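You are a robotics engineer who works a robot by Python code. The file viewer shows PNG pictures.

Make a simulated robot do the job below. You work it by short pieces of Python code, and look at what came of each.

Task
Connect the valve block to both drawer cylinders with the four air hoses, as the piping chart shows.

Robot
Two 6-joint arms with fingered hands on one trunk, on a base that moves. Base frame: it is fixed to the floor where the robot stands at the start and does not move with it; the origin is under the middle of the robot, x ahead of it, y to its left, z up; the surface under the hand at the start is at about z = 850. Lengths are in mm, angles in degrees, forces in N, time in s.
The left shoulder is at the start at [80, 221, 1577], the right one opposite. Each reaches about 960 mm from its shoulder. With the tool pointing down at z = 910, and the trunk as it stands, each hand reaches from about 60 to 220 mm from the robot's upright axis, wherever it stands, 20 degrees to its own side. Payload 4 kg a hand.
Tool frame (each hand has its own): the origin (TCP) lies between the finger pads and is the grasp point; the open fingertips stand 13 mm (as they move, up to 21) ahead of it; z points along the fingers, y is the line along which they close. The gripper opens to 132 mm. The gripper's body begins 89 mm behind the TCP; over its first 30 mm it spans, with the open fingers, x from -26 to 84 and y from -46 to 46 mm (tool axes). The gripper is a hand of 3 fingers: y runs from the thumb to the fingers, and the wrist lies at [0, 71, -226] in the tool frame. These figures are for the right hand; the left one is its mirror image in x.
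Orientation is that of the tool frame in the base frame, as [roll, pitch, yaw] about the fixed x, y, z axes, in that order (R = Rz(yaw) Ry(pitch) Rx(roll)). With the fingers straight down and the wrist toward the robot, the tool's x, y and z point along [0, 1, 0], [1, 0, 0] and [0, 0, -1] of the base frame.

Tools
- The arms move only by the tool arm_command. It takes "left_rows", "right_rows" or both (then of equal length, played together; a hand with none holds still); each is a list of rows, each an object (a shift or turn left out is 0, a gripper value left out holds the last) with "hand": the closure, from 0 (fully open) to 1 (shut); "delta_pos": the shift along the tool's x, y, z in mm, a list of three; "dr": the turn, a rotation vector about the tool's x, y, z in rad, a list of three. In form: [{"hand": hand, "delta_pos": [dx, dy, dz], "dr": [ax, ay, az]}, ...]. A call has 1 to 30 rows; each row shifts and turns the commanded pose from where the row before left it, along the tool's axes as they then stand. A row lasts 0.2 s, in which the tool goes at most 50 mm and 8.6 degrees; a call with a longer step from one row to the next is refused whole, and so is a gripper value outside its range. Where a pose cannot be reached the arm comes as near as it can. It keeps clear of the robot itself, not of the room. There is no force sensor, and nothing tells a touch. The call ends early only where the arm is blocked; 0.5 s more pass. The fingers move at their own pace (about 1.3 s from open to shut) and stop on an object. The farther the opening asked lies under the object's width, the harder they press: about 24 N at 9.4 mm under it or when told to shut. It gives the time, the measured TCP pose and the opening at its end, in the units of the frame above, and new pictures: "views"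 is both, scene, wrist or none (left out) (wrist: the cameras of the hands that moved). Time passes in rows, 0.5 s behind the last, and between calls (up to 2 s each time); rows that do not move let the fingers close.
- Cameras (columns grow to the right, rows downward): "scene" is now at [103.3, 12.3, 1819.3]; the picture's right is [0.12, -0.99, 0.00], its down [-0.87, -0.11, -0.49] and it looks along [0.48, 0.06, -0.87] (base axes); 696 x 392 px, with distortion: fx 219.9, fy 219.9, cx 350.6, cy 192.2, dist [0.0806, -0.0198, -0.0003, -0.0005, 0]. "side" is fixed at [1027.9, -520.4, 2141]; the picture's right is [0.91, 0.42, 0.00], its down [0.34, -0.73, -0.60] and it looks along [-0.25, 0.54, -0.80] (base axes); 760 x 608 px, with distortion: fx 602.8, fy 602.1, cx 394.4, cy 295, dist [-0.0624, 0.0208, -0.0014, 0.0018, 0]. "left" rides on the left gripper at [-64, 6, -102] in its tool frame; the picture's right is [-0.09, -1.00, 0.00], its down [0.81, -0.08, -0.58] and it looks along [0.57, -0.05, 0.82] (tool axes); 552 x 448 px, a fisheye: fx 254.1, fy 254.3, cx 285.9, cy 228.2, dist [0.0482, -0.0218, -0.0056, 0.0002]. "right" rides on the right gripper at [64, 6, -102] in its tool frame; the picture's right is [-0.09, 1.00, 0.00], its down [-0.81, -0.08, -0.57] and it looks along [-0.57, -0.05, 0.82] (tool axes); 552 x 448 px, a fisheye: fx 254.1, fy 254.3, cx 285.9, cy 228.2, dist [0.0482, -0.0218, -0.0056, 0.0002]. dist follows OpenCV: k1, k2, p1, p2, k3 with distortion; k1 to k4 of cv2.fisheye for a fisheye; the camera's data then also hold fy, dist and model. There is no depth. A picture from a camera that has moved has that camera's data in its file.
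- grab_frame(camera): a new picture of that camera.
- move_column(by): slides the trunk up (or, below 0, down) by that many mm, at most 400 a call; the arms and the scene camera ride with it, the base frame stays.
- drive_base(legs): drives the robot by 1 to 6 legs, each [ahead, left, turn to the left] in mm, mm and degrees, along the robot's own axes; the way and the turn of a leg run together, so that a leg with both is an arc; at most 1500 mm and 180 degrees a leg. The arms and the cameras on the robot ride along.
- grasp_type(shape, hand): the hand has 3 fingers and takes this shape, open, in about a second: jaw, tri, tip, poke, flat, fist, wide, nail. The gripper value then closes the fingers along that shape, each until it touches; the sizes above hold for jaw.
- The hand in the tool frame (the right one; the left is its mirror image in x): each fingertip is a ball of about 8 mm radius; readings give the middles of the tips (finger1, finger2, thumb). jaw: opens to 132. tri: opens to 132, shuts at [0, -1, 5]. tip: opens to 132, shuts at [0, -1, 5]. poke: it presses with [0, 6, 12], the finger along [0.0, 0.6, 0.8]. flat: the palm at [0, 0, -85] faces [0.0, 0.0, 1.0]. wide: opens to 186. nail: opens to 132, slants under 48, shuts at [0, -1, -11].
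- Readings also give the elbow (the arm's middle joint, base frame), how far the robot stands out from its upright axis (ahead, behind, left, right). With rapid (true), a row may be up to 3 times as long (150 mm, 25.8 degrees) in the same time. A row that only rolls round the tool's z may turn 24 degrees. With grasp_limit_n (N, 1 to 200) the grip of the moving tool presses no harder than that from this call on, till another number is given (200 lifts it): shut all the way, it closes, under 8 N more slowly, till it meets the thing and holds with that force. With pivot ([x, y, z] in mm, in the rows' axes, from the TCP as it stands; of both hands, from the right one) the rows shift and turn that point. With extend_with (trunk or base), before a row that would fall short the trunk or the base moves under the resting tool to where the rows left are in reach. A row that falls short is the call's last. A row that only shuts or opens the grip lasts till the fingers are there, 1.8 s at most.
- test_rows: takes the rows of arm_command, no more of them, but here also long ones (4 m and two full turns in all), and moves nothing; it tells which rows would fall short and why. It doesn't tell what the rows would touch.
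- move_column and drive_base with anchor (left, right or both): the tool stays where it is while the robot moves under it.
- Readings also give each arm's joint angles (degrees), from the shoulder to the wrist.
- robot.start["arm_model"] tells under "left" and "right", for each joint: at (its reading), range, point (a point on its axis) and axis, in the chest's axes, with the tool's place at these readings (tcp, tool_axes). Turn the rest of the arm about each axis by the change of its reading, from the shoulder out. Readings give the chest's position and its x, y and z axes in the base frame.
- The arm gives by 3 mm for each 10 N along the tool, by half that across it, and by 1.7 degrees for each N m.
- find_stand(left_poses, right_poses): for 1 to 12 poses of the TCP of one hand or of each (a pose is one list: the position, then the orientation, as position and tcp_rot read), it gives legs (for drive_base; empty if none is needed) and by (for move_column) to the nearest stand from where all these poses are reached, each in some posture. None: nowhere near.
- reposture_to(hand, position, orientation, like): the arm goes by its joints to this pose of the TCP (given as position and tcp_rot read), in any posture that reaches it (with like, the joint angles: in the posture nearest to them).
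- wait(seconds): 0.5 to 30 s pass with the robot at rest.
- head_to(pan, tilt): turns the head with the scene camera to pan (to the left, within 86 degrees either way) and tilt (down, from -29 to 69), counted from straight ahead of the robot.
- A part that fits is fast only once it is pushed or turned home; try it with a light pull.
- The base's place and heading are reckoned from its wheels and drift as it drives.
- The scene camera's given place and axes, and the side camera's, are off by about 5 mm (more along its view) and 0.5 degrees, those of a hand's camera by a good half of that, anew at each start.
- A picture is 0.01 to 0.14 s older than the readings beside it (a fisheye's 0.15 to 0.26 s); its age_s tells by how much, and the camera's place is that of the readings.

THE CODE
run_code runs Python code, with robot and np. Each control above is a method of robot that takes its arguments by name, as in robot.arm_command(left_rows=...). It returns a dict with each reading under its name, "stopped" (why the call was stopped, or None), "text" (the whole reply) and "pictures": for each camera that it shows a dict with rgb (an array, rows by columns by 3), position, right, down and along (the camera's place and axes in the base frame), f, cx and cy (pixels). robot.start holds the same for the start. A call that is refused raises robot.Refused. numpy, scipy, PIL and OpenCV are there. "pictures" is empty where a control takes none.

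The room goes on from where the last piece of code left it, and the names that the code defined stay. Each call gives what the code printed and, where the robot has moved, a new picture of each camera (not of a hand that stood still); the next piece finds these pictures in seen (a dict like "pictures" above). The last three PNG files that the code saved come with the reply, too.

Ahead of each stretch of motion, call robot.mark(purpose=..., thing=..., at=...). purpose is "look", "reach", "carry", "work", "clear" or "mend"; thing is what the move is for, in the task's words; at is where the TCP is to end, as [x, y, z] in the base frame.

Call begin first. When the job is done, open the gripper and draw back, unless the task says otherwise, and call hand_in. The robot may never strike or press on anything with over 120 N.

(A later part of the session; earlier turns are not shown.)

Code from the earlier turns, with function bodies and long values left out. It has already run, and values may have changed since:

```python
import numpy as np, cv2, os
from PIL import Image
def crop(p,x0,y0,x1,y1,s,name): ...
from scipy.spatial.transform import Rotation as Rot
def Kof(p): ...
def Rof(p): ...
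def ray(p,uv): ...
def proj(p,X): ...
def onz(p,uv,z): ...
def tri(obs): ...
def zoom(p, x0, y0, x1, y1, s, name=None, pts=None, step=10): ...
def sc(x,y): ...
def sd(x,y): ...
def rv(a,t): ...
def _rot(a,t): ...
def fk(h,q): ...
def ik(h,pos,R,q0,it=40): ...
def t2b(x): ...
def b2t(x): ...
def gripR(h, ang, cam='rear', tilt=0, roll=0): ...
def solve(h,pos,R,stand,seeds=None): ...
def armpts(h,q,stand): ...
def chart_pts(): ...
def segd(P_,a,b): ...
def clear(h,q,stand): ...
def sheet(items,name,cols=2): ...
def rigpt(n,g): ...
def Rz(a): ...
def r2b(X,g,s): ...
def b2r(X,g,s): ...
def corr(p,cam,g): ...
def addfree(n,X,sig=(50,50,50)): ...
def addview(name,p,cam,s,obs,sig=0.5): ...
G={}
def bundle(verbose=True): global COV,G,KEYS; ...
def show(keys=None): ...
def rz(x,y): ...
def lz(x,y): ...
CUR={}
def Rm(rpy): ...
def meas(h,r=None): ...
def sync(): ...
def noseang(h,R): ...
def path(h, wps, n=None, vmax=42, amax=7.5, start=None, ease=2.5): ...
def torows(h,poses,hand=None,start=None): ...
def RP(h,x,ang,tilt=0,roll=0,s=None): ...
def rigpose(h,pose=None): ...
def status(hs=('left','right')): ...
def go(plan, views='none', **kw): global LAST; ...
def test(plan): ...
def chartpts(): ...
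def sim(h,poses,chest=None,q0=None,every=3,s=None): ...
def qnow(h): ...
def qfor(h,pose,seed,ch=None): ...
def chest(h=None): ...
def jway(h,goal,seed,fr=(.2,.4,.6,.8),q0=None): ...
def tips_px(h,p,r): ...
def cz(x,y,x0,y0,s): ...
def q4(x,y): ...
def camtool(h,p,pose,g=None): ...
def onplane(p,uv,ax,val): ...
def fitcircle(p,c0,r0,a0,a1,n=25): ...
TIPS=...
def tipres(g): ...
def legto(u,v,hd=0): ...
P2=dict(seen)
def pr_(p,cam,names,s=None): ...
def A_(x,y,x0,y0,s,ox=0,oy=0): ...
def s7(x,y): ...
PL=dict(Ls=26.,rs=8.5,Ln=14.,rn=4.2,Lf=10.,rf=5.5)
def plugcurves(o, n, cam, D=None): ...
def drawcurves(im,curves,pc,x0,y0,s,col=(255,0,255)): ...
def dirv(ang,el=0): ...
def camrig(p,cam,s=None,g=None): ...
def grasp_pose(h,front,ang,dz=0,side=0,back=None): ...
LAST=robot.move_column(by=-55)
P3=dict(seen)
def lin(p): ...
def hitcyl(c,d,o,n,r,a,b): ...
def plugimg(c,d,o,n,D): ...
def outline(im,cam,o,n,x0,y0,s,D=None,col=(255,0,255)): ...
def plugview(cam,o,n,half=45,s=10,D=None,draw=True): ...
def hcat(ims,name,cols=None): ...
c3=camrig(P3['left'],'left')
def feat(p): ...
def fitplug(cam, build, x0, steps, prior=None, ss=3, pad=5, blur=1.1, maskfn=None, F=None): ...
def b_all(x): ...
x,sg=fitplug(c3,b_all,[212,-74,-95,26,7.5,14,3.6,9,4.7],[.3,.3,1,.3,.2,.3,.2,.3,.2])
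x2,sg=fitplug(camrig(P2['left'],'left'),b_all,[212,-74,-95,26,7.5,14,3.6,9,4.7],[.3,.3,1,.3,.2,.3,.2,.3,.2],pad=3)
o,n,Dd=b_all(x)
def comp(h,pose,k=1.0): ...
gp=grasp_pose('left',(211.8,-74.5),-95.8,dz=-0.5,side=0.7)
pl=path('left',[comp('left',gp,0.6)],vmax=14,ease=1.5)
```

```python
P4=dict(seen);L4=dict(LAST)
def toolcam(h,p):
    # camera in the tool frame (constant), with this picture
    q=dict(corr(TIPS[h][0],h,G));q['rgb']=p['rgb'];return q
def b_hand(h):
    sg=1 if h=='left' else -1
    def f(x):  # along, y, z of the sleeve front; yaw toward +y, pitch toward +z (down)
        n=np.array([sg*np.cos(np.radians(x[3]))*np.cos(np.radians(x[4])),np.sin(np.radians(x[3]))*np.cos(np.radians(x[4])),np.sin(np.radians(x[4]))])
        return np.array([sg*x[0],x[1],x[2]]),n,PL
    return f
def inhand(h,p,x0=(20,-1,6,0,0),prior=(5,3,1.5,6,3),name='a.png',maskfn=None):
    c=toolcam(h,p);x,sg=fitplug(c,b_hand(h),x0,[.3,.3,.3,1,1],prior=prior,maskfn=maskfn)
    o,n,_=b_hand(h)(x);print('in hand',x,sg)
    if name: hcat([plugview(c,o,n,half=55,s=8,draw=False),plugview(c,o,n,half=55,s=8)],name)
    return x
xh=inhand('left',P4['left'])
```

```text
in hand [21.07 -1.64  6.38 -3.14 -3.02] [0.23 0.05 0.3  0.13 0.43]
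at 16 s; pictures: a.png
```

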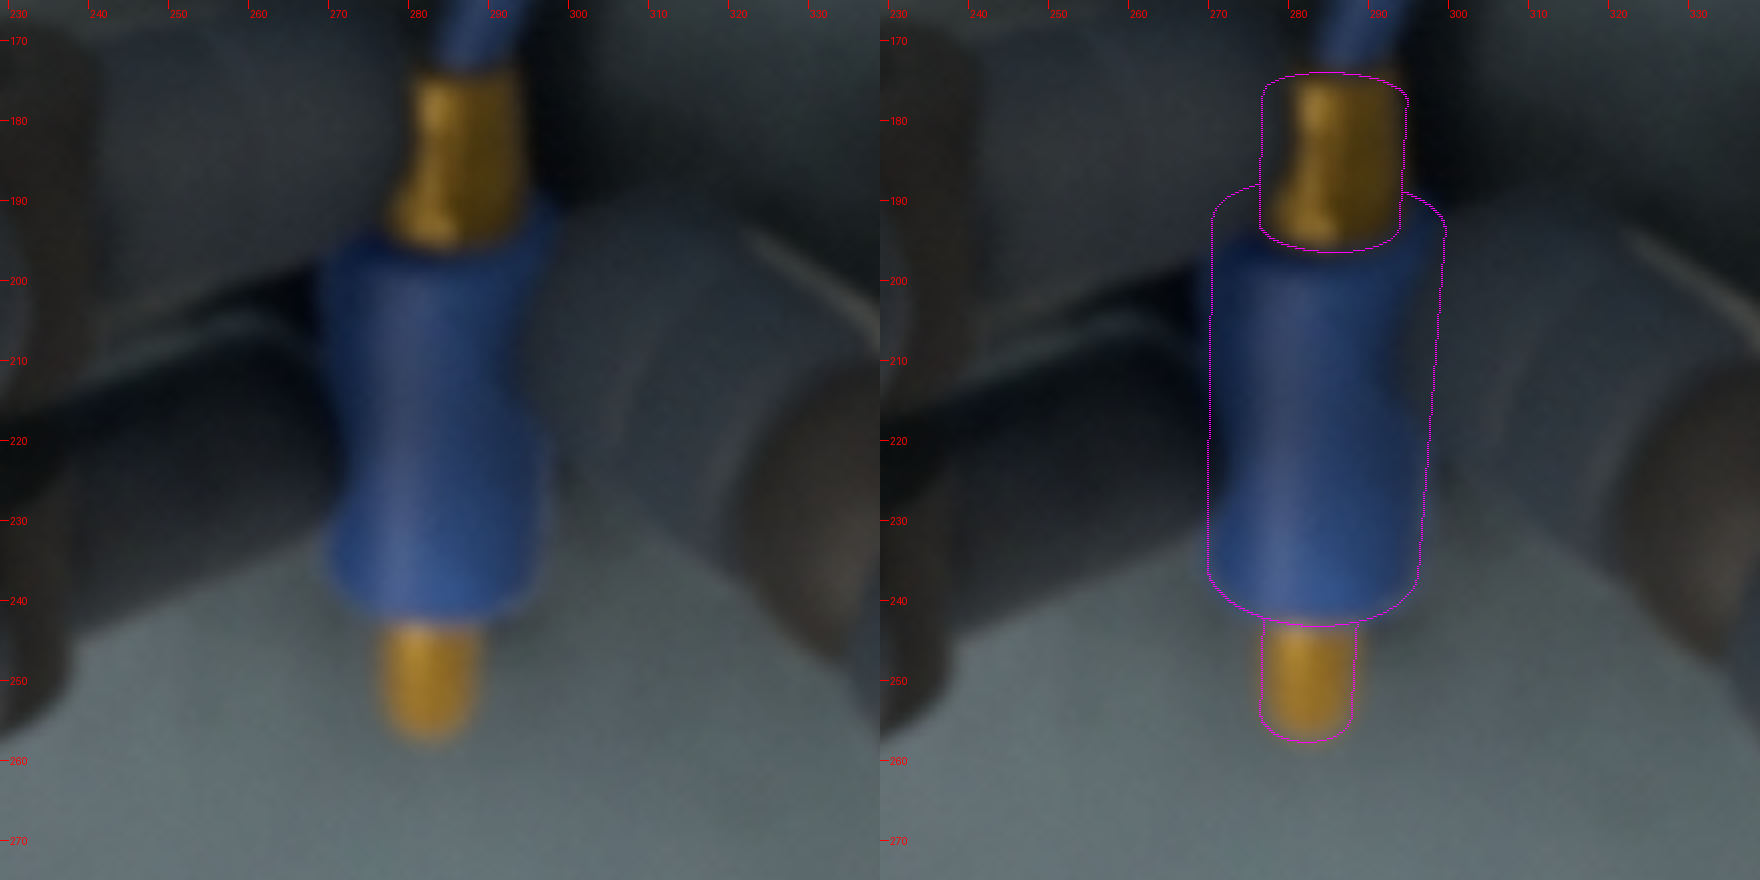

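```python
print(LAST['trunk travel left (down, up)'])
c,Rc=chest('left');ch=(c+[0,0,62],Rc);s0=(CUR['left'][0]+[0,0,62],CUR['left'][1])
wp=[RP('left',(205,-85,1100),-92),RP('left',(175,-135,1255),-90),RP('left',(60,-160,1285),-90),RP('left',(-72,-184,1280),-90)]
pl=path('left',wp,start=s0,vmax=40,ease=3);print(len(pl));q=sim('left',pl,ch,every=2)
wp2=[RP('left',(-74,-180,1235),-90),RP('left',(-100,-110,1120),-65),RP('left',(-105,-10,1000),-25),RP('left',(-75,55,935),0)]
pl2=path('left',wp2,start=pl[-1],vmax=35,ease=3);print(len(pl2));q=sim('left',pl2,ch,q0=q,every=2)
q=sim('left',path('left',[RP('left',(-50,60,907),0),RP('left',(-20,60,907),0)],start=pl2[-1]),ch,q0=q,every=1)
```

```text
[-776.0, 64.0]
18
0 [212.8  -55.92 937.01] [ -13.24   23.98   56.35   -7.24  -40.64 -168.44] err 0.0 chart elb 71
2 [212.35 -64.27 995.59] [ -14.31   22.26   68.96   -7.94  -51.81 -167.23] err 0.0 chart elb 81
4 [ 207.75  -78.8  1071.25] [ -16.2    22.54   81.18   -9.43  -64.79 -165.36] err 0.0 chart elb 100
6 [ 199.62  -95.42 1146.18] [ -18.35   24.89   90.39  -10.92  -76.75 -164.26] err 0.0 chart elb 116
8 [ 187.28 -116.23 1219.42] [ -21.07   28.93   97.13  -12.85  -87.94 -163.47] err 0.0 chart up 132
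10 [ 147.02 -146.96 1270.39] [ -26.2    30.27  105.09  -16.53  -98.03 -161.59] err 0.0 chart up 147
12 [  72.13 -157.86 1284.59] [ -31.93   24.96  118.01  -20.63 -106.44 -160.44] err 0.0 chart up 144
14 [  -3.7  -172.17 1284.42] [ -39.92   19.25  128.14  -26.34 -112.3  -157.87] err 0.0 chart up 151
16 [ -61.9  -182.33 1281.05] [ -47.54   15.05  134.37  -31.71 -115.   -155.13] err 5.4 chart up 162
17 [ -72. -184. 1280.] [ -49.01   14.31  135.31  -32.72 -115.   -154.54] err 8.4 chart up 164
17
0 [ -72.11 -183.8  1271.11] [ -49.     13.    134.95  -32.28 -115.   -153.55] err 0.9 chart up 163
2 [ -75.58 -176.64 1220.7 ] [ -49.05    5.81  132.85  -32.05 -108.22 -146.65] err 0.0 chart elb 167
4 [ -89.24 -144.19 1164.39] [ -48.48   -3.13  131.52  -36.15 -104.33 -133.65] err 0.0 chart elb 171
6 [-101.03 -105.   1112.97] [ -46.16  -10.65  129.21  -38.8  -101.71 -120.67] err 0.0 chart hand 142
8 [-108.6   -68.9  1067.57] [ -42.7   -15.13  125.09  -40.57 -101.46 -107.33] err 0.0 chart hand 98
10 [-110.74  -32.38 1026.01] [ -37.16  -17.48  119.92  -40.73 -101.28  -95.84] err 0.0 chart hand 67
12 [-99.68   1.8  986.39] [ -29.43  -16.53  112.55  -40.01 -100.62  -86.61] err 0.0 chart hand 36
14 [-83.11  37.78 950.38] [-20.68 -13.72 104.21 -38.96 -99.62 -79.09] err 0.0 chart hand 17
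15 [-77.53  49.65 939.68] [-17.87 -12.56 101.41 -38.59 -99.28 -76.89] err 0.0 chart hand 13
16 [-75.  55. 935.] [-16.62 -11.99 100.13 -38.42 -99.13 -75.92] err 0.0 chart hand 12
0 [-70.62  56.55 925.63] [-16.11 -11.2   97.85 -38.37 -97.64 -75.39] err 0.0 chart hand 15
1 [-54.68  59.48 907.96] [-14.82  -8.49  92.35 -38.4  -94.66 -74.66] err 0.0 chart hand 31
2 [-30.45  60.43 907.  ] [-13.62  -4.93  88.69 -38.59 -93.84 -75.53] err 0.0 chart wr 41
3 [-20.  60. 907.] [-13.29  -3.36  87.06 -38.64 -93.59 -75.76] err 0.0 chart fore 43
at 16 s; pictures: none, as the robot has not moved
```

```python
tg=RP('left',(175,-135,1275),-90)
robot.mark(purpose='carry',thing='far blue air hose, to port A of the valve block',at=[float(x) for x in RP('left',(-20,60,907),0)[0]])
LAST=robot.move_column(by=62);sync();status()
pl=path('left',[RP('left',(208,-75,1100),-93),tg],vmax=40,ease=3)
r=go({'left':(pl,1.0)},grasp_limit_n=200)
```

```text
t 17.0 stopped None base [304.3, 13.5, 25.6] chest [311.9, 13.7, 1584.3]
left rig [213.82 -54.11 926.  ] -95.78 [ 0.1  -0.01] err [0. 0. 0.] [0.0, 0.0, 0.0] w 8.8 [[-12.5, 8.9, 5.0], [12.1, 11.9, 4.9], [0.7, -14.7, 2.8]] [-13.2, 24.8, 0.0, 53.3, -7.7, -38.3, -168.2]
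right rig [  72.31 -679.16 1078.2 ] -30.28 [-0.17  0.1 ] err [0. 0. 0.] [0.0, 0.0, 0.0] w 31.4 [[12.1, 23.7, 4.3], [-12.5, 24.1, 5.4], [0.7, -24.6, 4.6]] [27.8, 24.4, 0.0, 79.5, -41.1, -102.2, -97.3]
t 19.8 stopped None base [304.3, 13.5, 25.6] chest [311.9, 13.3, 1584.3]
left rig [ 175.13 -135.92 1273.2 ] -90.18 [ 0.3 -0.1] err [ 0.51 -0.77 -1.8 ] [0.04, -0.31, -0.17] w 8.9 [[-12.5, 8.9, 5.0], [12.1, 10.3, 5.8], [-0.6, -12.4, 3.4]] [-23.8, 32.7, 0.0, 101.4, -15.0, -95.9, -163.1]
at 20 s; pictures: scene, right, left, side
```

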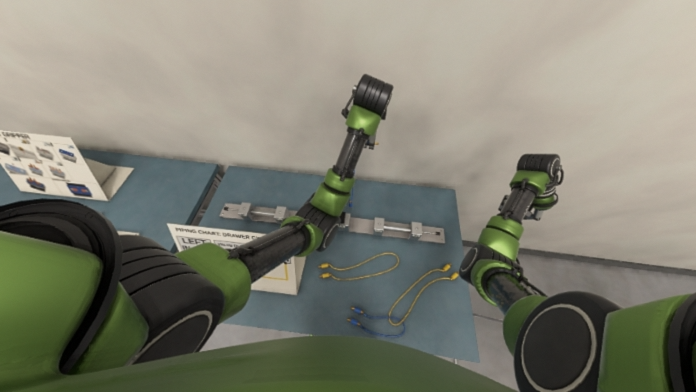

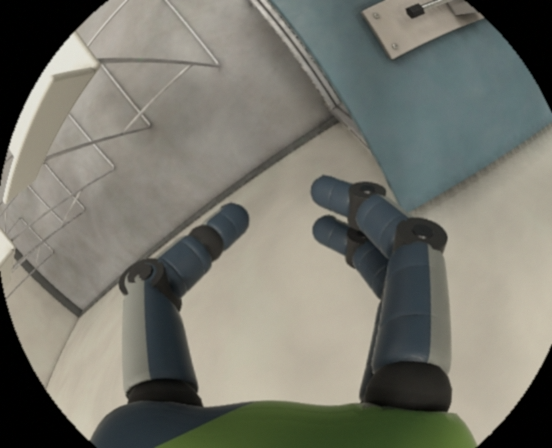

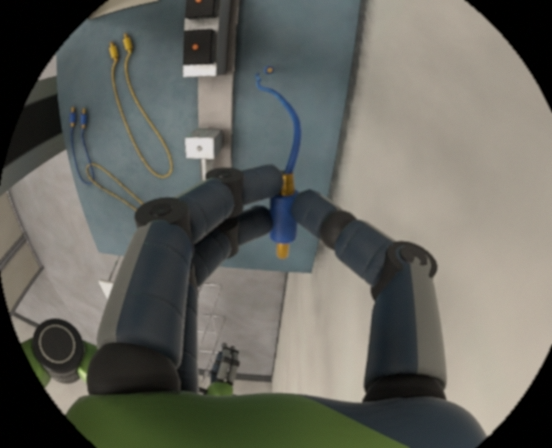

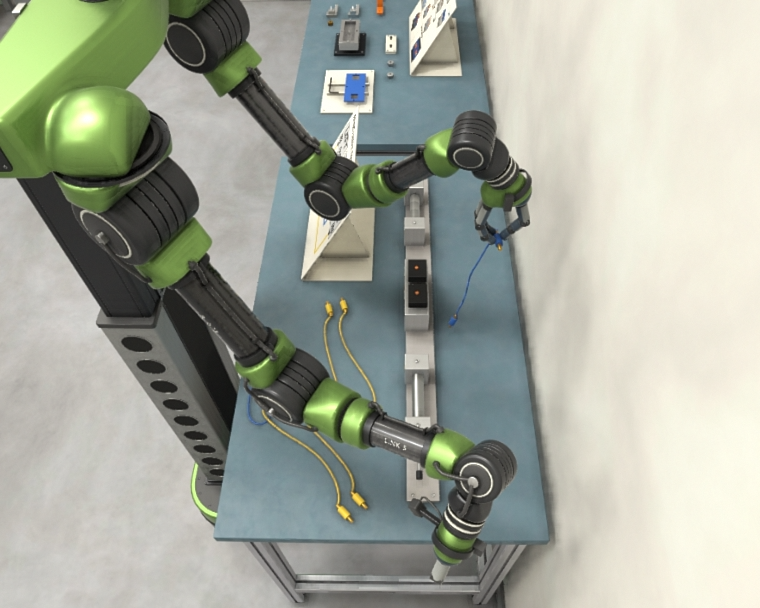

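```python
def grab(c):
    r=robot.grab_frame(camera=c);return r['pictures'][c] if 'pictures' in r else r
pl_=grab('left');ps_=grab('side')
hcat([zoom(pl_,230,40,330,200,6),zoom(ps_,420,200,530,360,6),zoom(seen['left'],230,40,330,200,6)],'a.png')
```

```text
at 22 s; pictures: a.png
```

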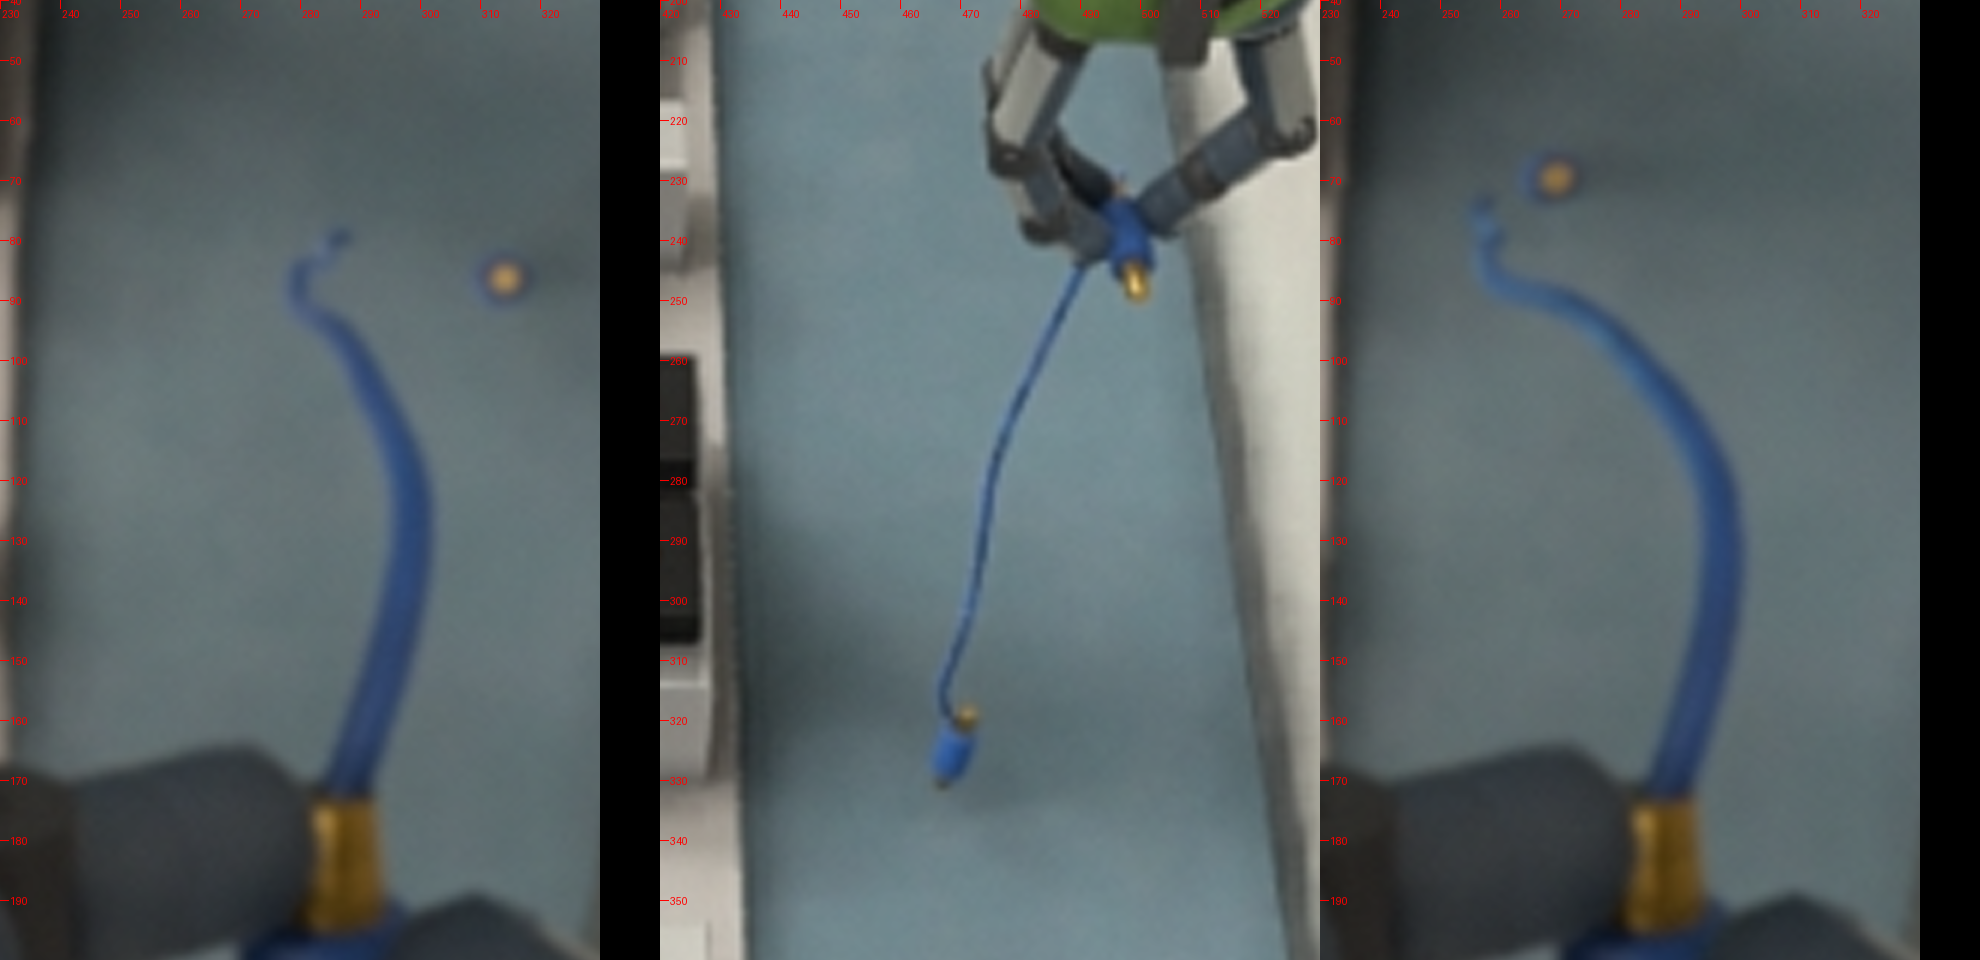

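```python
def bluepts(p,box):
    x0,y0,x1,y1=box;F=feat(p)[y0:y1,x0:x1,0]
    return F
ims=[];
for i in range(10):
    r=robot.grab_frame(camera='side');p=r['pictures']['side'];ims.append(zoom(p,435,290,505,350,5));print(r.get('time_s'),end=' ')
hcat(ims,'a.png',5)
print(r.keys())
```

```text
None None None None None None None None None None dict_keys(['stopped', 'text', 'taken', 'pictures'])
at 25 s; pictures: a.png
```

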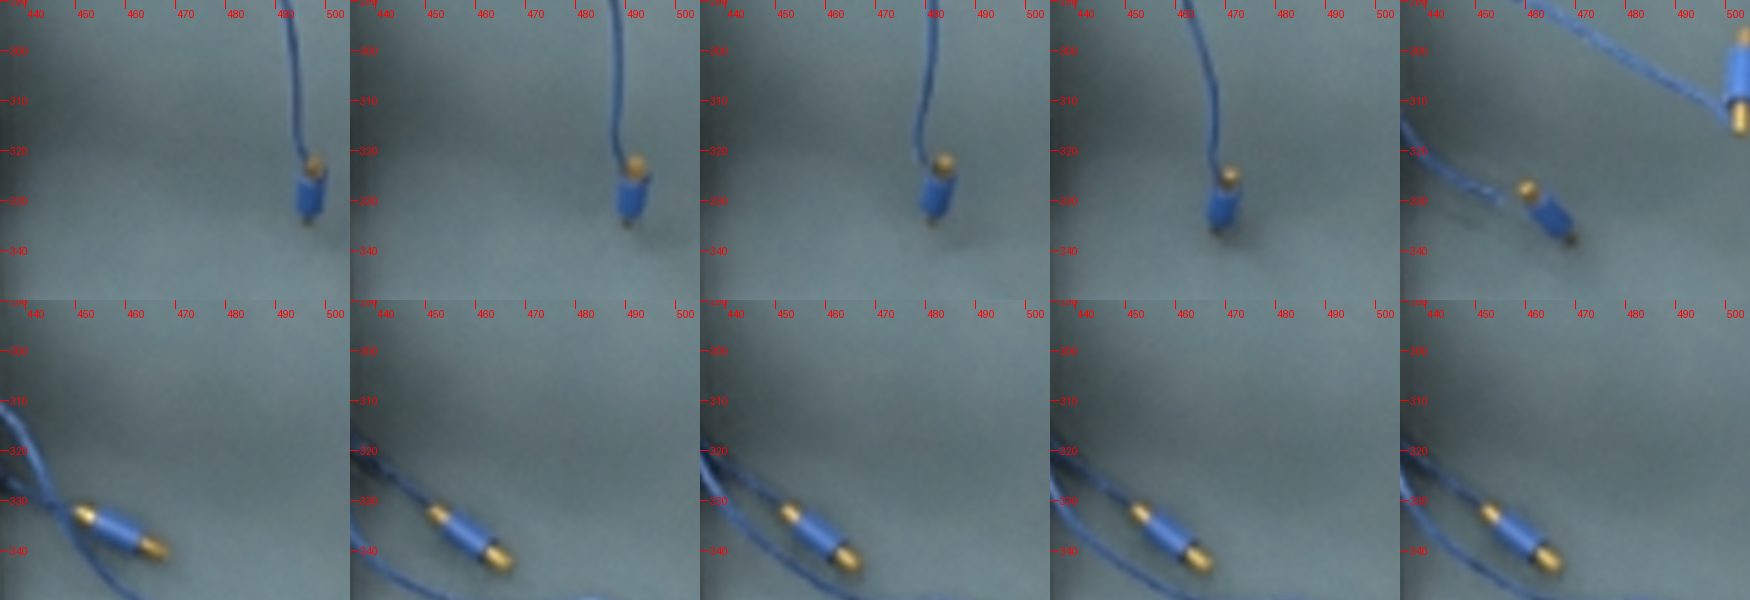

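```python
pl5=grab('left');ps5=grab('side');pc5=grab('scene')
hcat([zoom(ps5,380,240,560,420,5),zoom(pl5,170,0,350,180,5)],'a.png')
zoom(pl5,0,0,552,448,2,'b.png',step=50)
print(robot.grab_frame(camera='left')['text'])
c=toolcam('left',pl_)
x=inhand('left',seen['left'],name=None);x=inhand('left',pl_,name='c.png')
```

```text
taken
in hand [21.89 -1.5   6.9  -2.87 -6.19] [0.22 0.04 0.27 0.12 0.43]
in hand [21.71 -1.47  6.73 -2.8  -5.99] [0.24 0.04 0.29 0.12 0.44]
at 26 s; pictures: a.png, b.png, c.png
```

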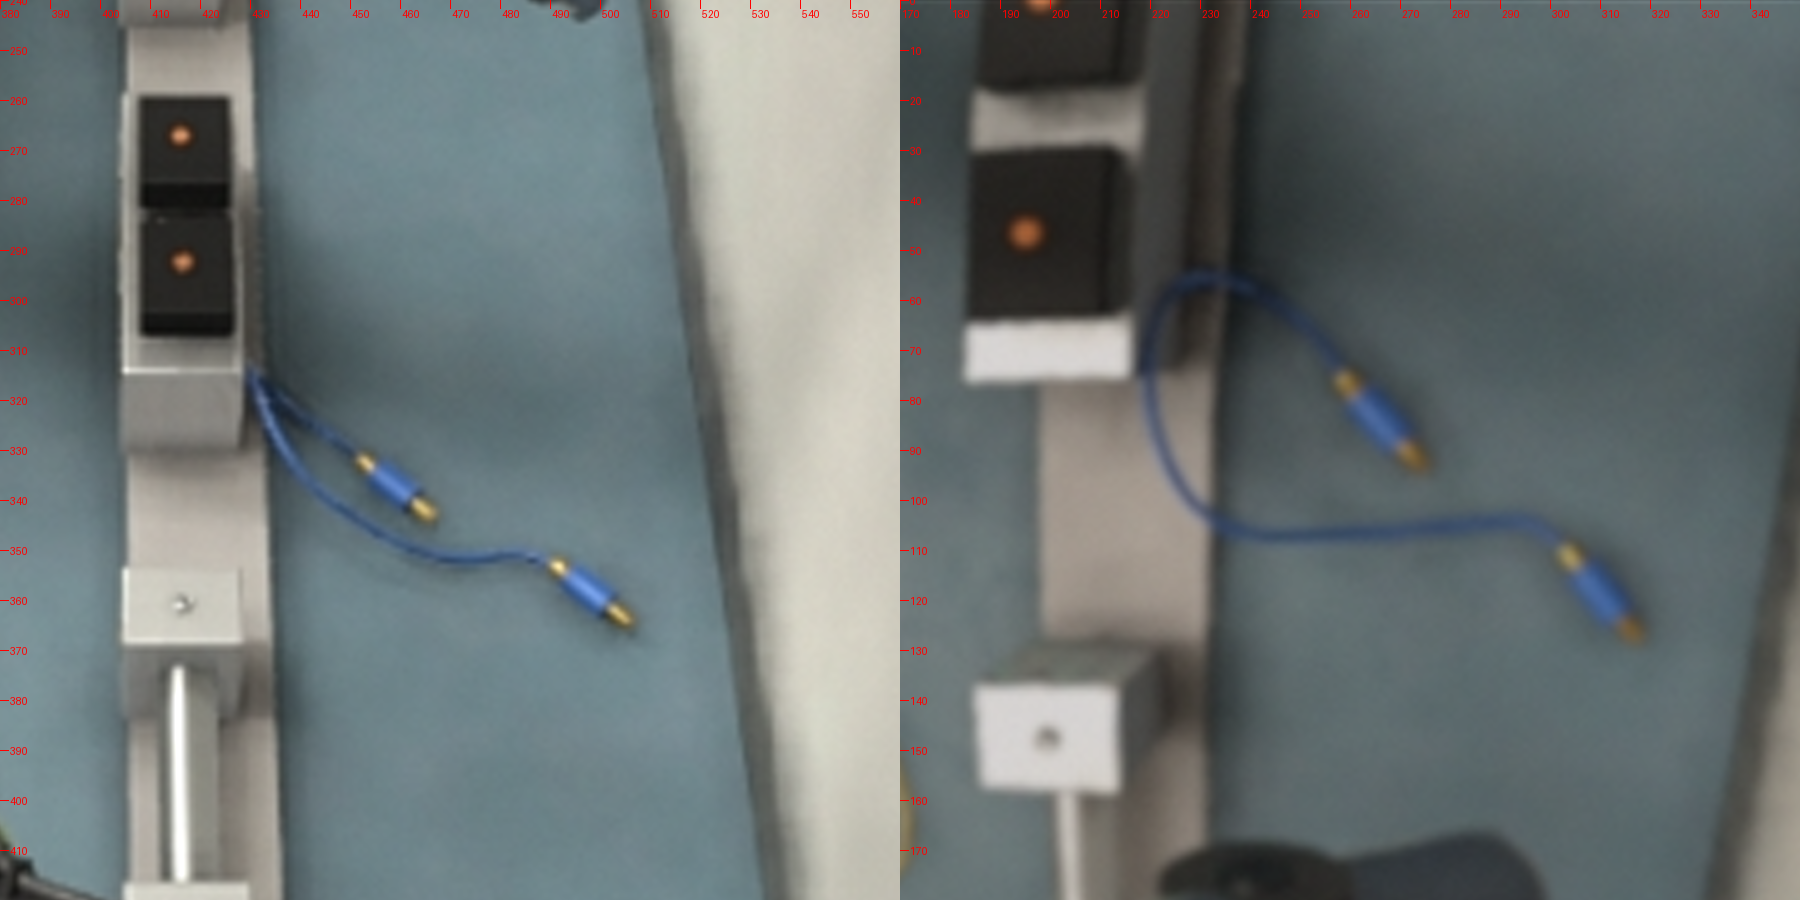

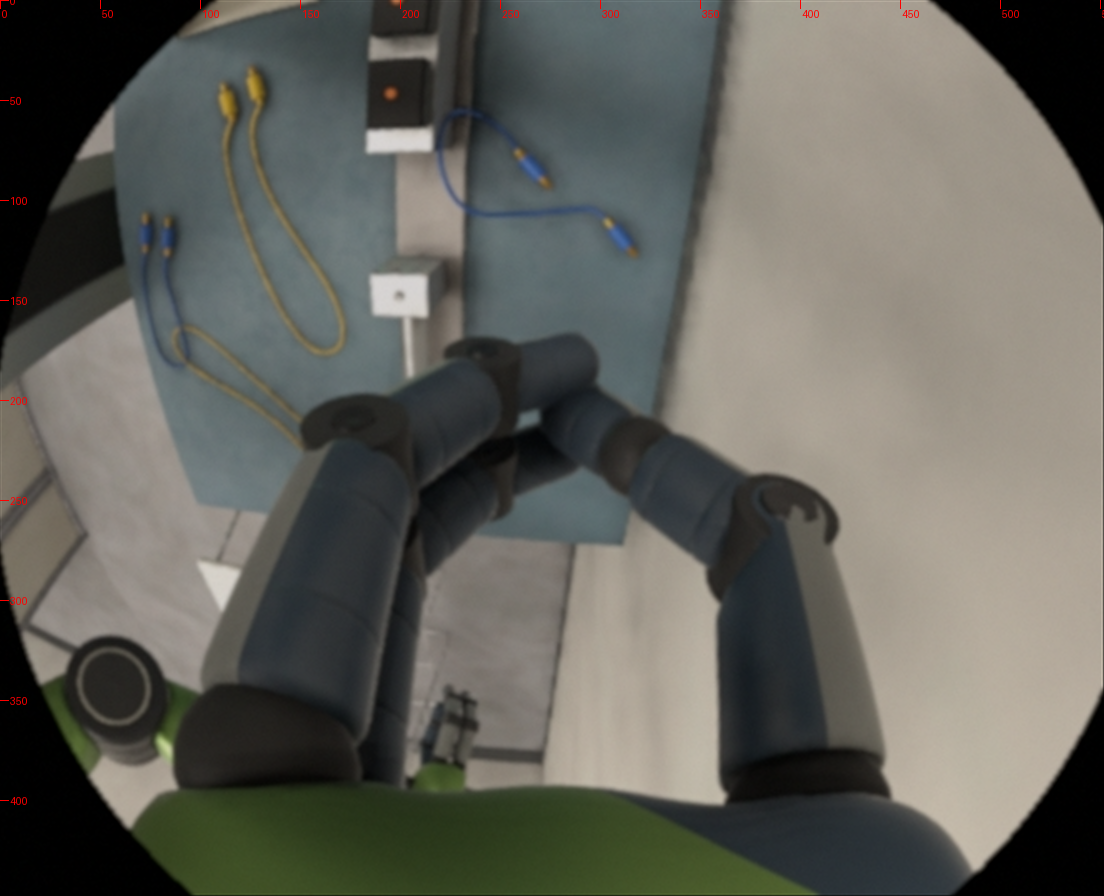

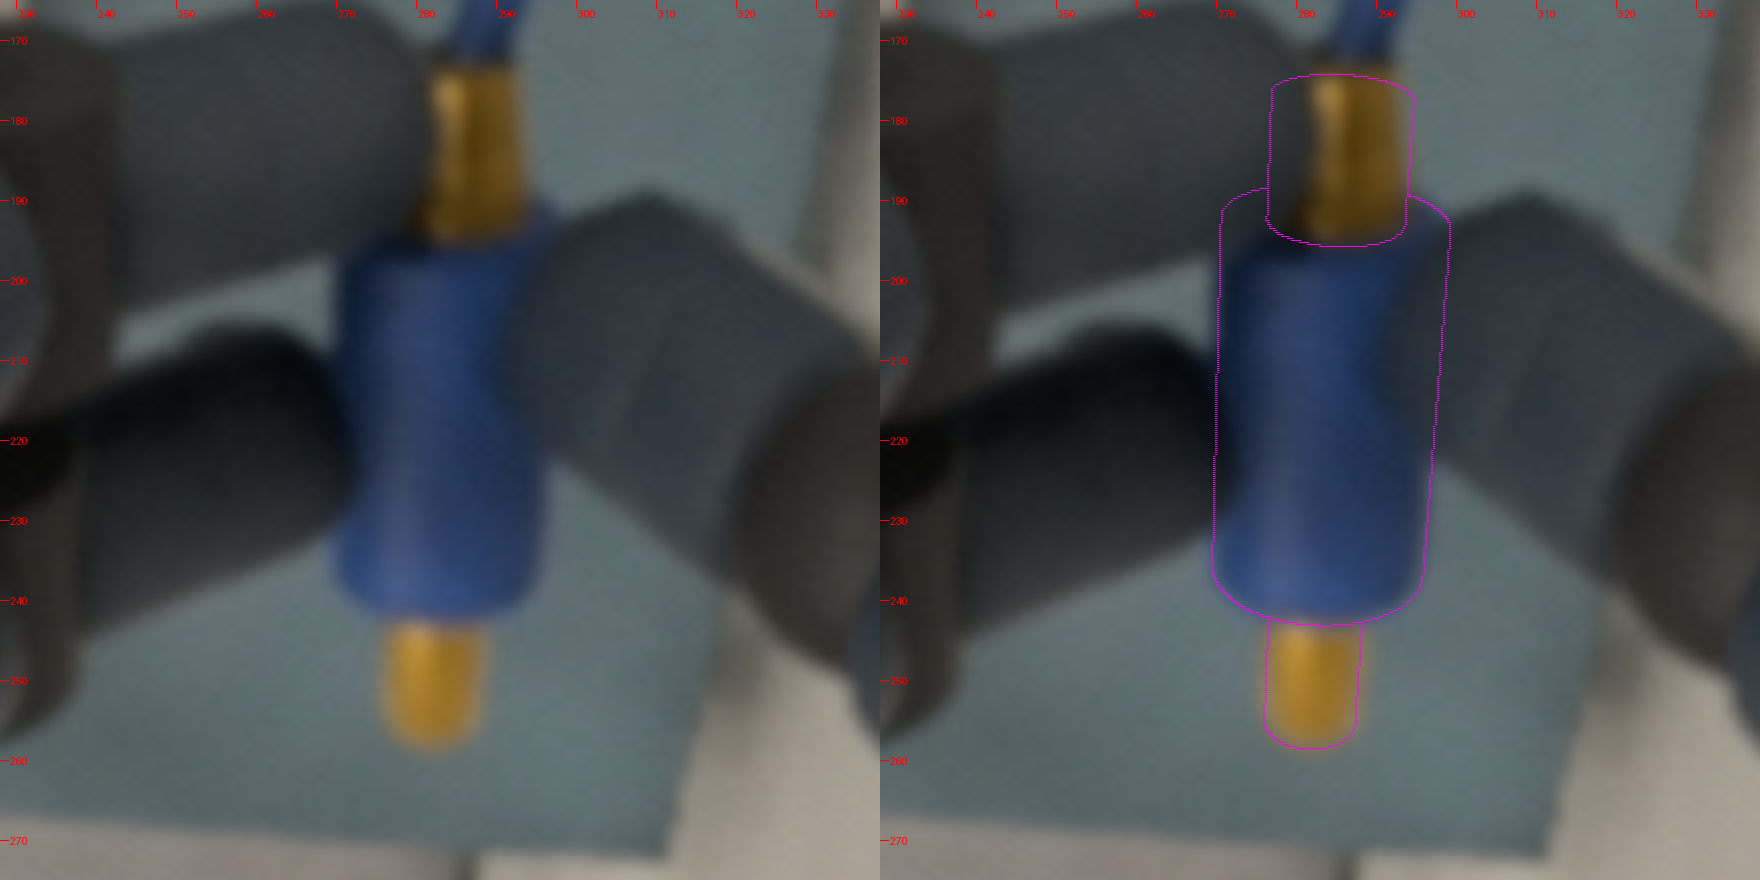

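```python
a=np.asarray(seen['left']['rgb']).astype(float);b=np.asarray(pl_['rgb']).astype(float);c0=np.asarray(P4['left']['rgb']).astype(float)
print(seen['left']['age_s'],pl_['age_s'])
def shift(a,b,box):
    x0,y0,x1,y1=box;A=a[y0:y1,x0:x1].mean(2).astype(np.float32);B=b[y0:y1,x0:x1].mean(2).astype(np.float32)
    W=np.eye(2,3,dtype=np.float32);cc,W=cv2.findTransformECC(A,B,W,cv2.MOTION_TRANSLATION,(3,100,1e-5),None,1);return W[:,2]
for nm,box in dict(ferrule=(279,170,297,198),nose=(272,236,293,262),thumb=(318,205,350,245),f1=(215,165,250,195)).items(): print(nm,shift(a,b,box),shift(c0,a,box))
dd=np.clip(128+4*(b-a),0,255)
hcat([zoom(P4['left'],240,160,330,270,6),zoom(seen['left'],240,160,330,270,6),zoom(dict(rgb=dd),240,160,330,270,6)],'a.png')
def b_flat(x): return np.array([x[0],x[1],G['zt']+PL['rs']]),dirv(x[2]),PL
def fitflat(cam,tip,rear,pad=3,maskfn=None):
    X=onz(cam,[tip,rear],G['zt']+PL['rs']+2);d=X[0]-X[1];ang=np.degrees(np.arctan2(d[1],d[0]));o=(X[0]+X[1])/2+dirv(ang)*(47.1/2-13)
    x,sg=fitplug(cam,b_flat,[o[0],o[1],ang],[.4,.4,1.5],pad=pad,maskfn=maskfn);return x
c5=camrig(pl5,'left');s5=camrig(ps5,'side',0)
ims=[]
for cam,t_,r_ in[(c5,(275,93.5),(258,75)),(c5,(318,127.5),(303,109.5)),(s5,(467,343.5),(452,331.5)),(s5,(506,364.5),(490.5,352.5))]:
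    x=fitflat(cam,t_,r_);print(x);ims.append(plugview(cam,*b_flat(x)[:2],half=22,s=10))
hcat(ims,'b.png')
```

```text
0.204 0.204
Traceback (most recent call last):
  File "code27", line 7, in <module>
    for nm,box in dict(ferrule=(279,170,297,198),nose=(272,236,293,262),thumb=(318,205,350,245),f1=(215,165,250,195)).items(): print(nm,shift(a,b,box),shift(c0,a,box))
                                                                                                                                                       ~~~~~^^^^^^^^^^
  File "code27", line 6, in shift
    W=np.eye(2,3,dtype=np.float32);cc,W=cv2.findTransformECC(A,B,W,cv2.MOTION_TRANSLATION,(3,100,1e-5),None,1);return W[:,2]
                                        ~~~~~~~~~~~~~~~~~~~~^^^^^^^^^^^^^^^^^^^^^^^^^^^^^^^^^^^^^^^^^^^^^^^^^^
cv2.error: OpenCV(4.12.0) /io/opencv/modules/video/src/ecc.cpp:589: error: (-7:Iterations do not converge) The algorithm stopped before its convergence. The correlation is going to be minimized. Images may be uncorrelated or non-overlapped in function 'findTransformECC'
at 26 s; pictures: none, as the robot has not moved
```

```python
dd=np.clip(128+4*(b-a),0,255)
hcat([zoom(P4['left'],240,160,330,270,6),zoom(seen['left'],240,160,330,270,6),zoom(dict(rgb=dd),240,160,330,270,6)],'a.png')
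def b_flat(x): return np.array([x[0],x[1],G['zt']+PL['rs']]),dirv(x[2]),PL
def fitflat(cam,tip,rear,pad=3,maskfn=None):
    X=onz(cam,[tip,rear],G['zt']+PL['rs']+2);d=X[0]-X[1];ang=np.degrees(np.arctan2(d[1],d[0]));o=(X[0]+X[1])/2+dirv(ang)*(47.1/2-13)
    x,sg=fitplug(cam,b_flat,[o[0],o[1],ang],[.4,.4,1.5],pad=pad,maskfn=maskfn);return x
c5=camrig(pl5,'left');s5=camrig(ps5,'side',0)
ims=[]
for cam,t_,r_ in[(c5,(275,93.5),(258,75)),(c5,(318,127.5),(303,109.5)),(s5,(467,343.5),(452,331.5)),(s5,(506,364.5),(490.5,352.5))]:
    x=fitflat(cam,t_,r_);print(x);ims.append(plugview(cam,*b_flat(x)[:2],half=22,s=10))
hcat(ims,'b.png')
zoom(pl5,210,150,370,280,9,'c.png')
```

```text
[ 144.73 -112.07  -44.85]
[ 237.71 -173.37  -44.37]
[ 146.89 -113.43  -45.39]
[ 239.85 -174.38  -44.6 ]
at 26 s; pictures: a.png, b.png, c.png
```

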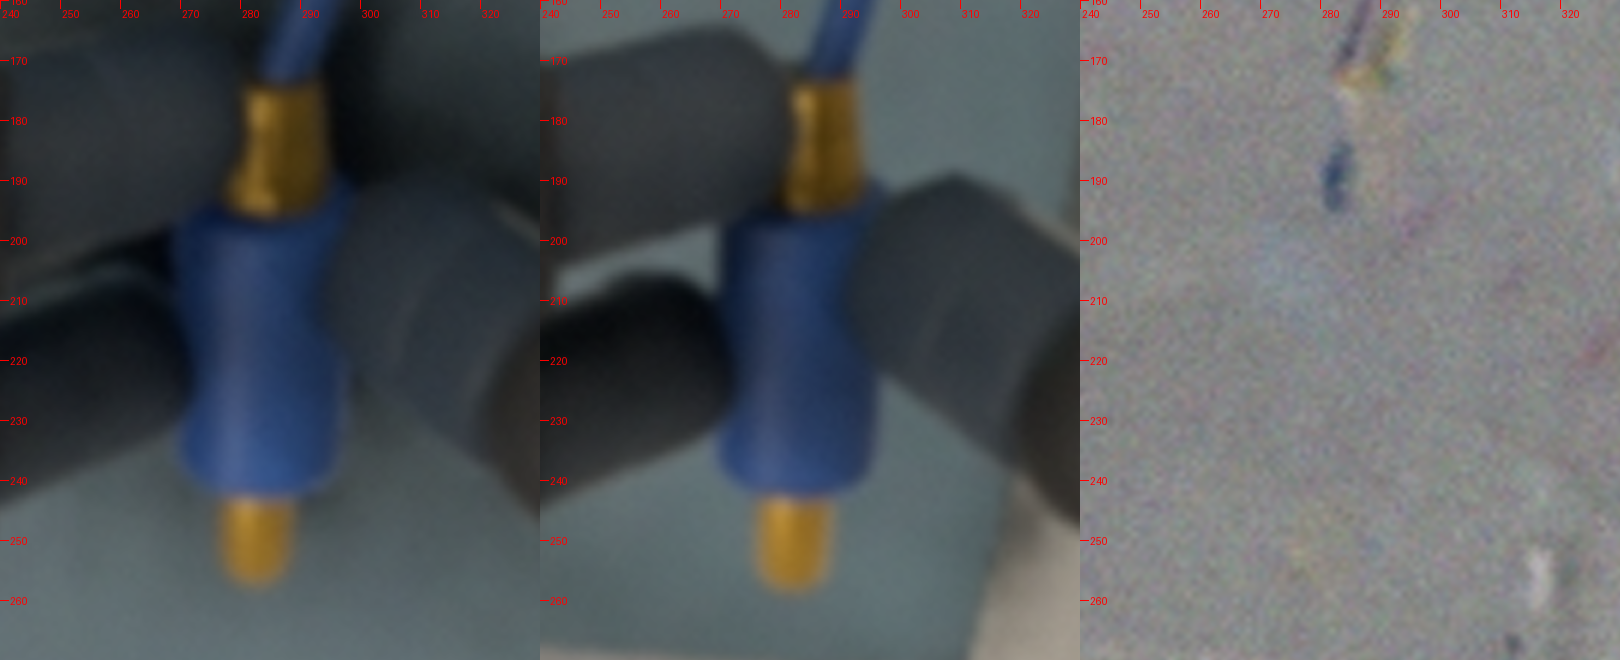

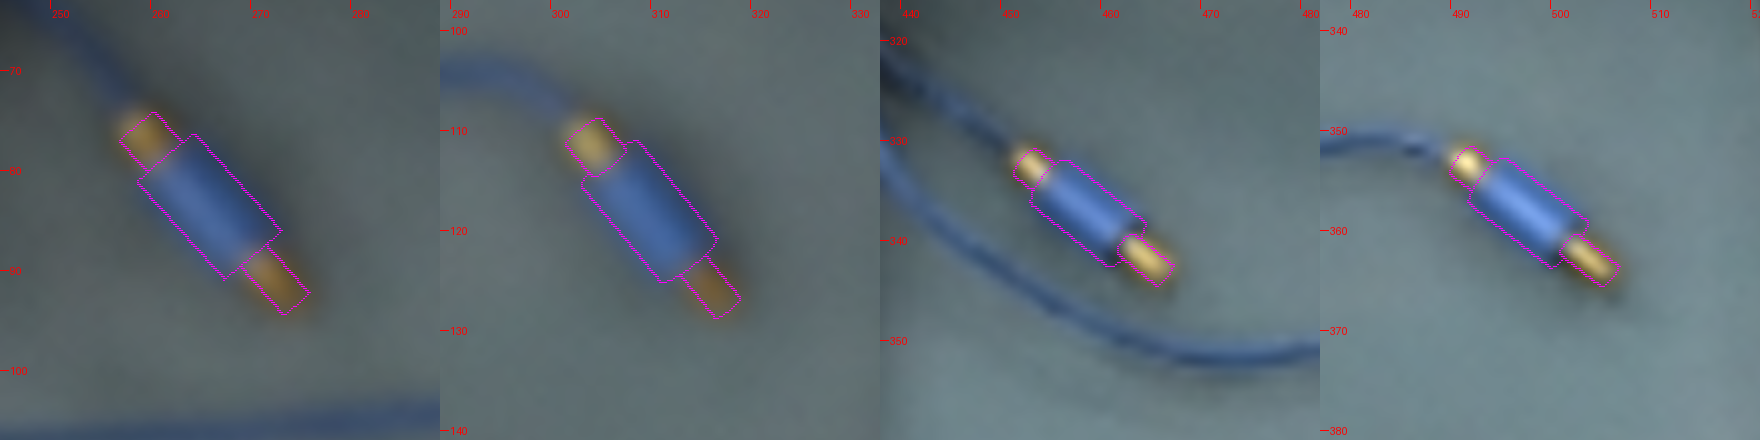

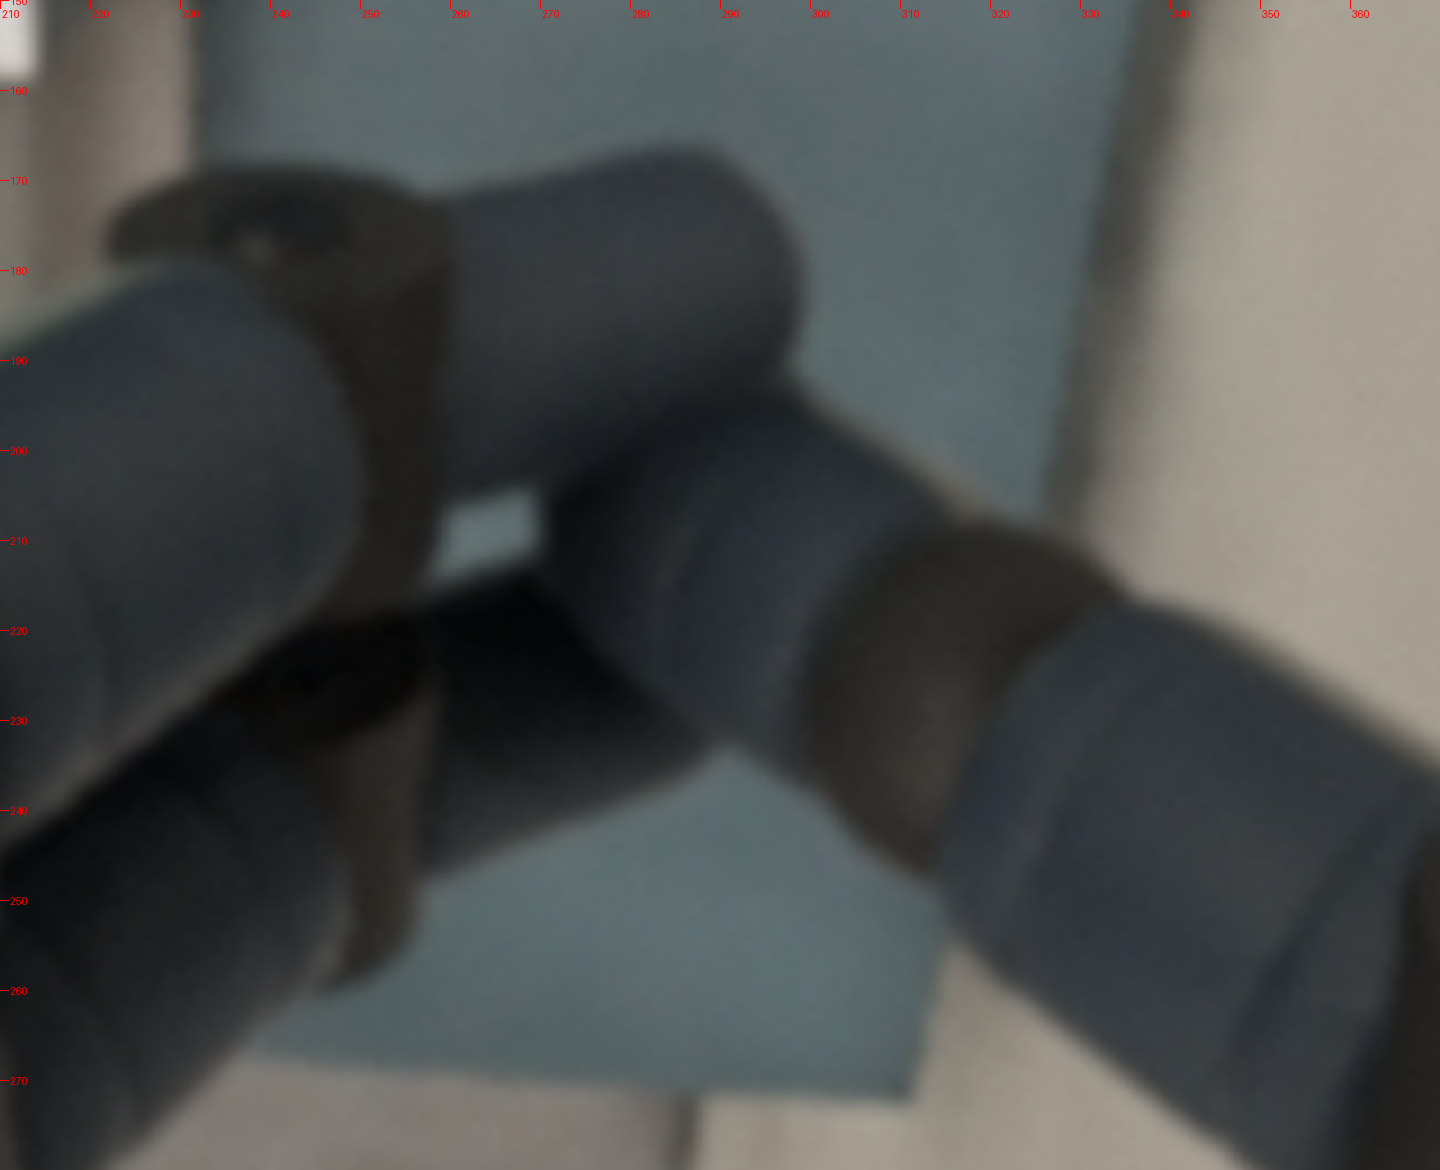

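```python
print('hang',onplane(s5,(481,334.5),1,-112))
BACK=17.
gp=grasp_pose('left',(145,-112.3),-45,dz=35)
pl=path('left',[RP('left',(150,-112,1060),-55),gp],vmax=42,ease=2.5)
q=sim('left',pl+[grasp_pose('left',(145,-112.3),-45,dz=-2.5)],chest('left'))
t=robot.test_rows(left_rows=torows('left',pl+[grasp_pose('left',(145,-112.3),-45,dz=-2.5)]));print(t['text'])
if 'every row is in reach' in t['text']:
    robot.mark(purpose='mend',thing='dropped blue air hose',at=[float(x) for x in grasp_pose('left',(145,-112.3),-45,dz=-2.5)[0]])
    r=go({'left':(pl,0.81)})
```

```text
hang [ 190.77 -112.    882.89]
0 [ 173.64 -133.59 1263.8 ] [ -23.8    31.91  101.    -16.08  -95.56 -161.29] err 0.0 chart up 147
3 [ 161.7  -121.87 1162.83] [ -25.08   23.72   95.51  -26.06  -88.06 -143.05] err 0.0 chart up 125
6 [ 148.92 -111.19 1050.34] [ -26.13   19.52   82.51  -34.7   -82.04 -119.49] err 0.0 chart elb 112
9 [ 136.85 -102.65  937.58] [ -26.31   19.67   63.38  -39.15  -71.18 -101.86] err 0.0 chart elb 95
12 [ 132.98 -100.28  862.45] [-26.41  25.96  40.   -44.51 -59.97 -87.44] err 0.0 chart elb 100
every row is in reach
left fingertips at the last pose, as now bent (base frame): [[797.0, 307.0, 858.0], [820.0, 299.0, 859.0], [809.0, 306.0, 862.0]]
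t 29.1 stopped None base [304.3, 13.5, 25.6] chest [310.2, 12.8, 1584.8]
left rig [ 132.6  -101.69  899.7 ] -44.88 [ 0.14 -0.28] err [ 0.26 -1.44 -0.25] [-0.19, -0.25, 0.12] w 25.1 [[-11.8, 20.5, 5.1], [11.6, 20.5, 5.1], [0.0, -21.9, 4.3]] [-26.5, 21.9, 0.0, 53.3, -41.4, -66.8, -94.2]
at 29 s; pictures: scene, left, side
```

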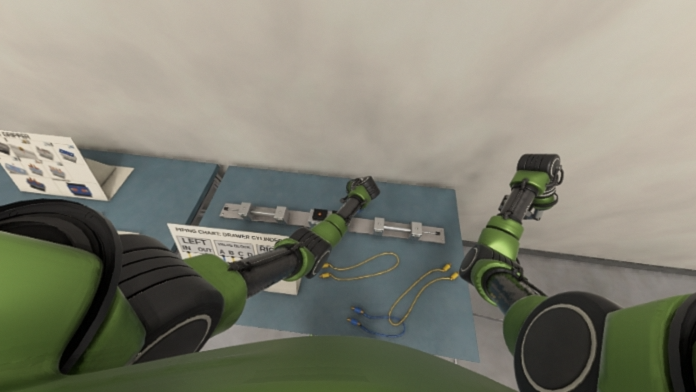

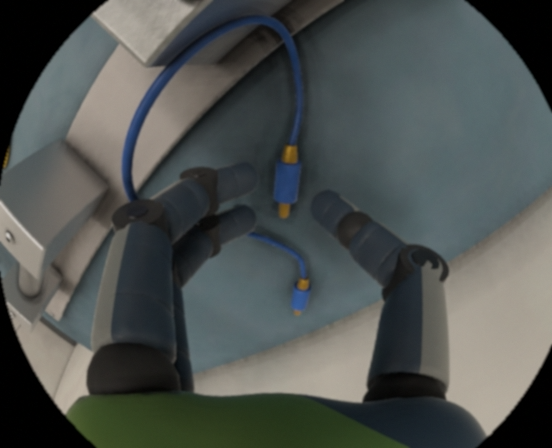

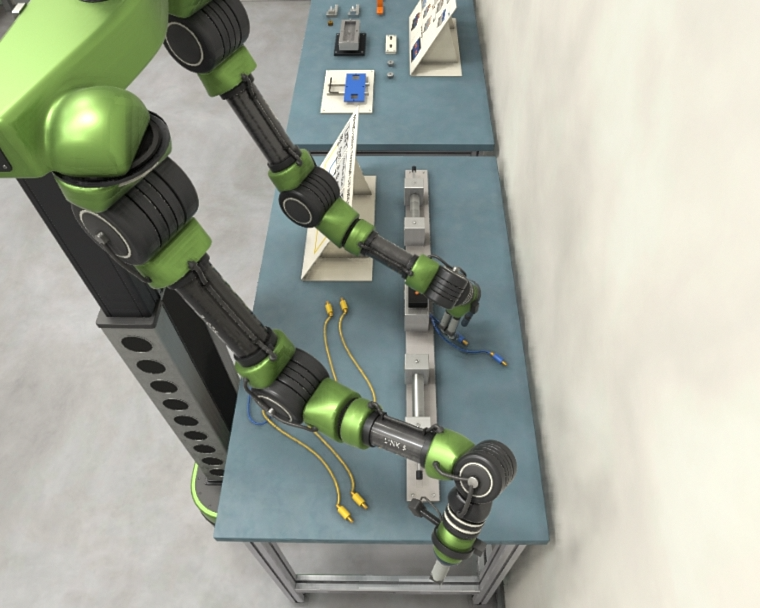

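```python
def refit(h,x0,name='a.png',p=None,maskfn=None):
    c=camrig(p or seen[h],h);x,sg=fitplug(c,b_flat,x0,[.3,.3,1],maskfn=maskfn);x,sg=fitplug(c,b_flat,x,[.3,.3,1],maskfn=maskfn);print('flat',x,sg)
    hcat([plugview(c,*b_flat(x)[:2],half=50,s=8,draw=False),plugview(c,*b_flat(x)[:2],half=50,s=8)],name);return x
xf=refit('left',[145,-112.3,-45])
```

```text
flat [ 147.31 -111.16  -44.81] [0.03 0.03 0.09]
at 29 s; pictures: a.png
```

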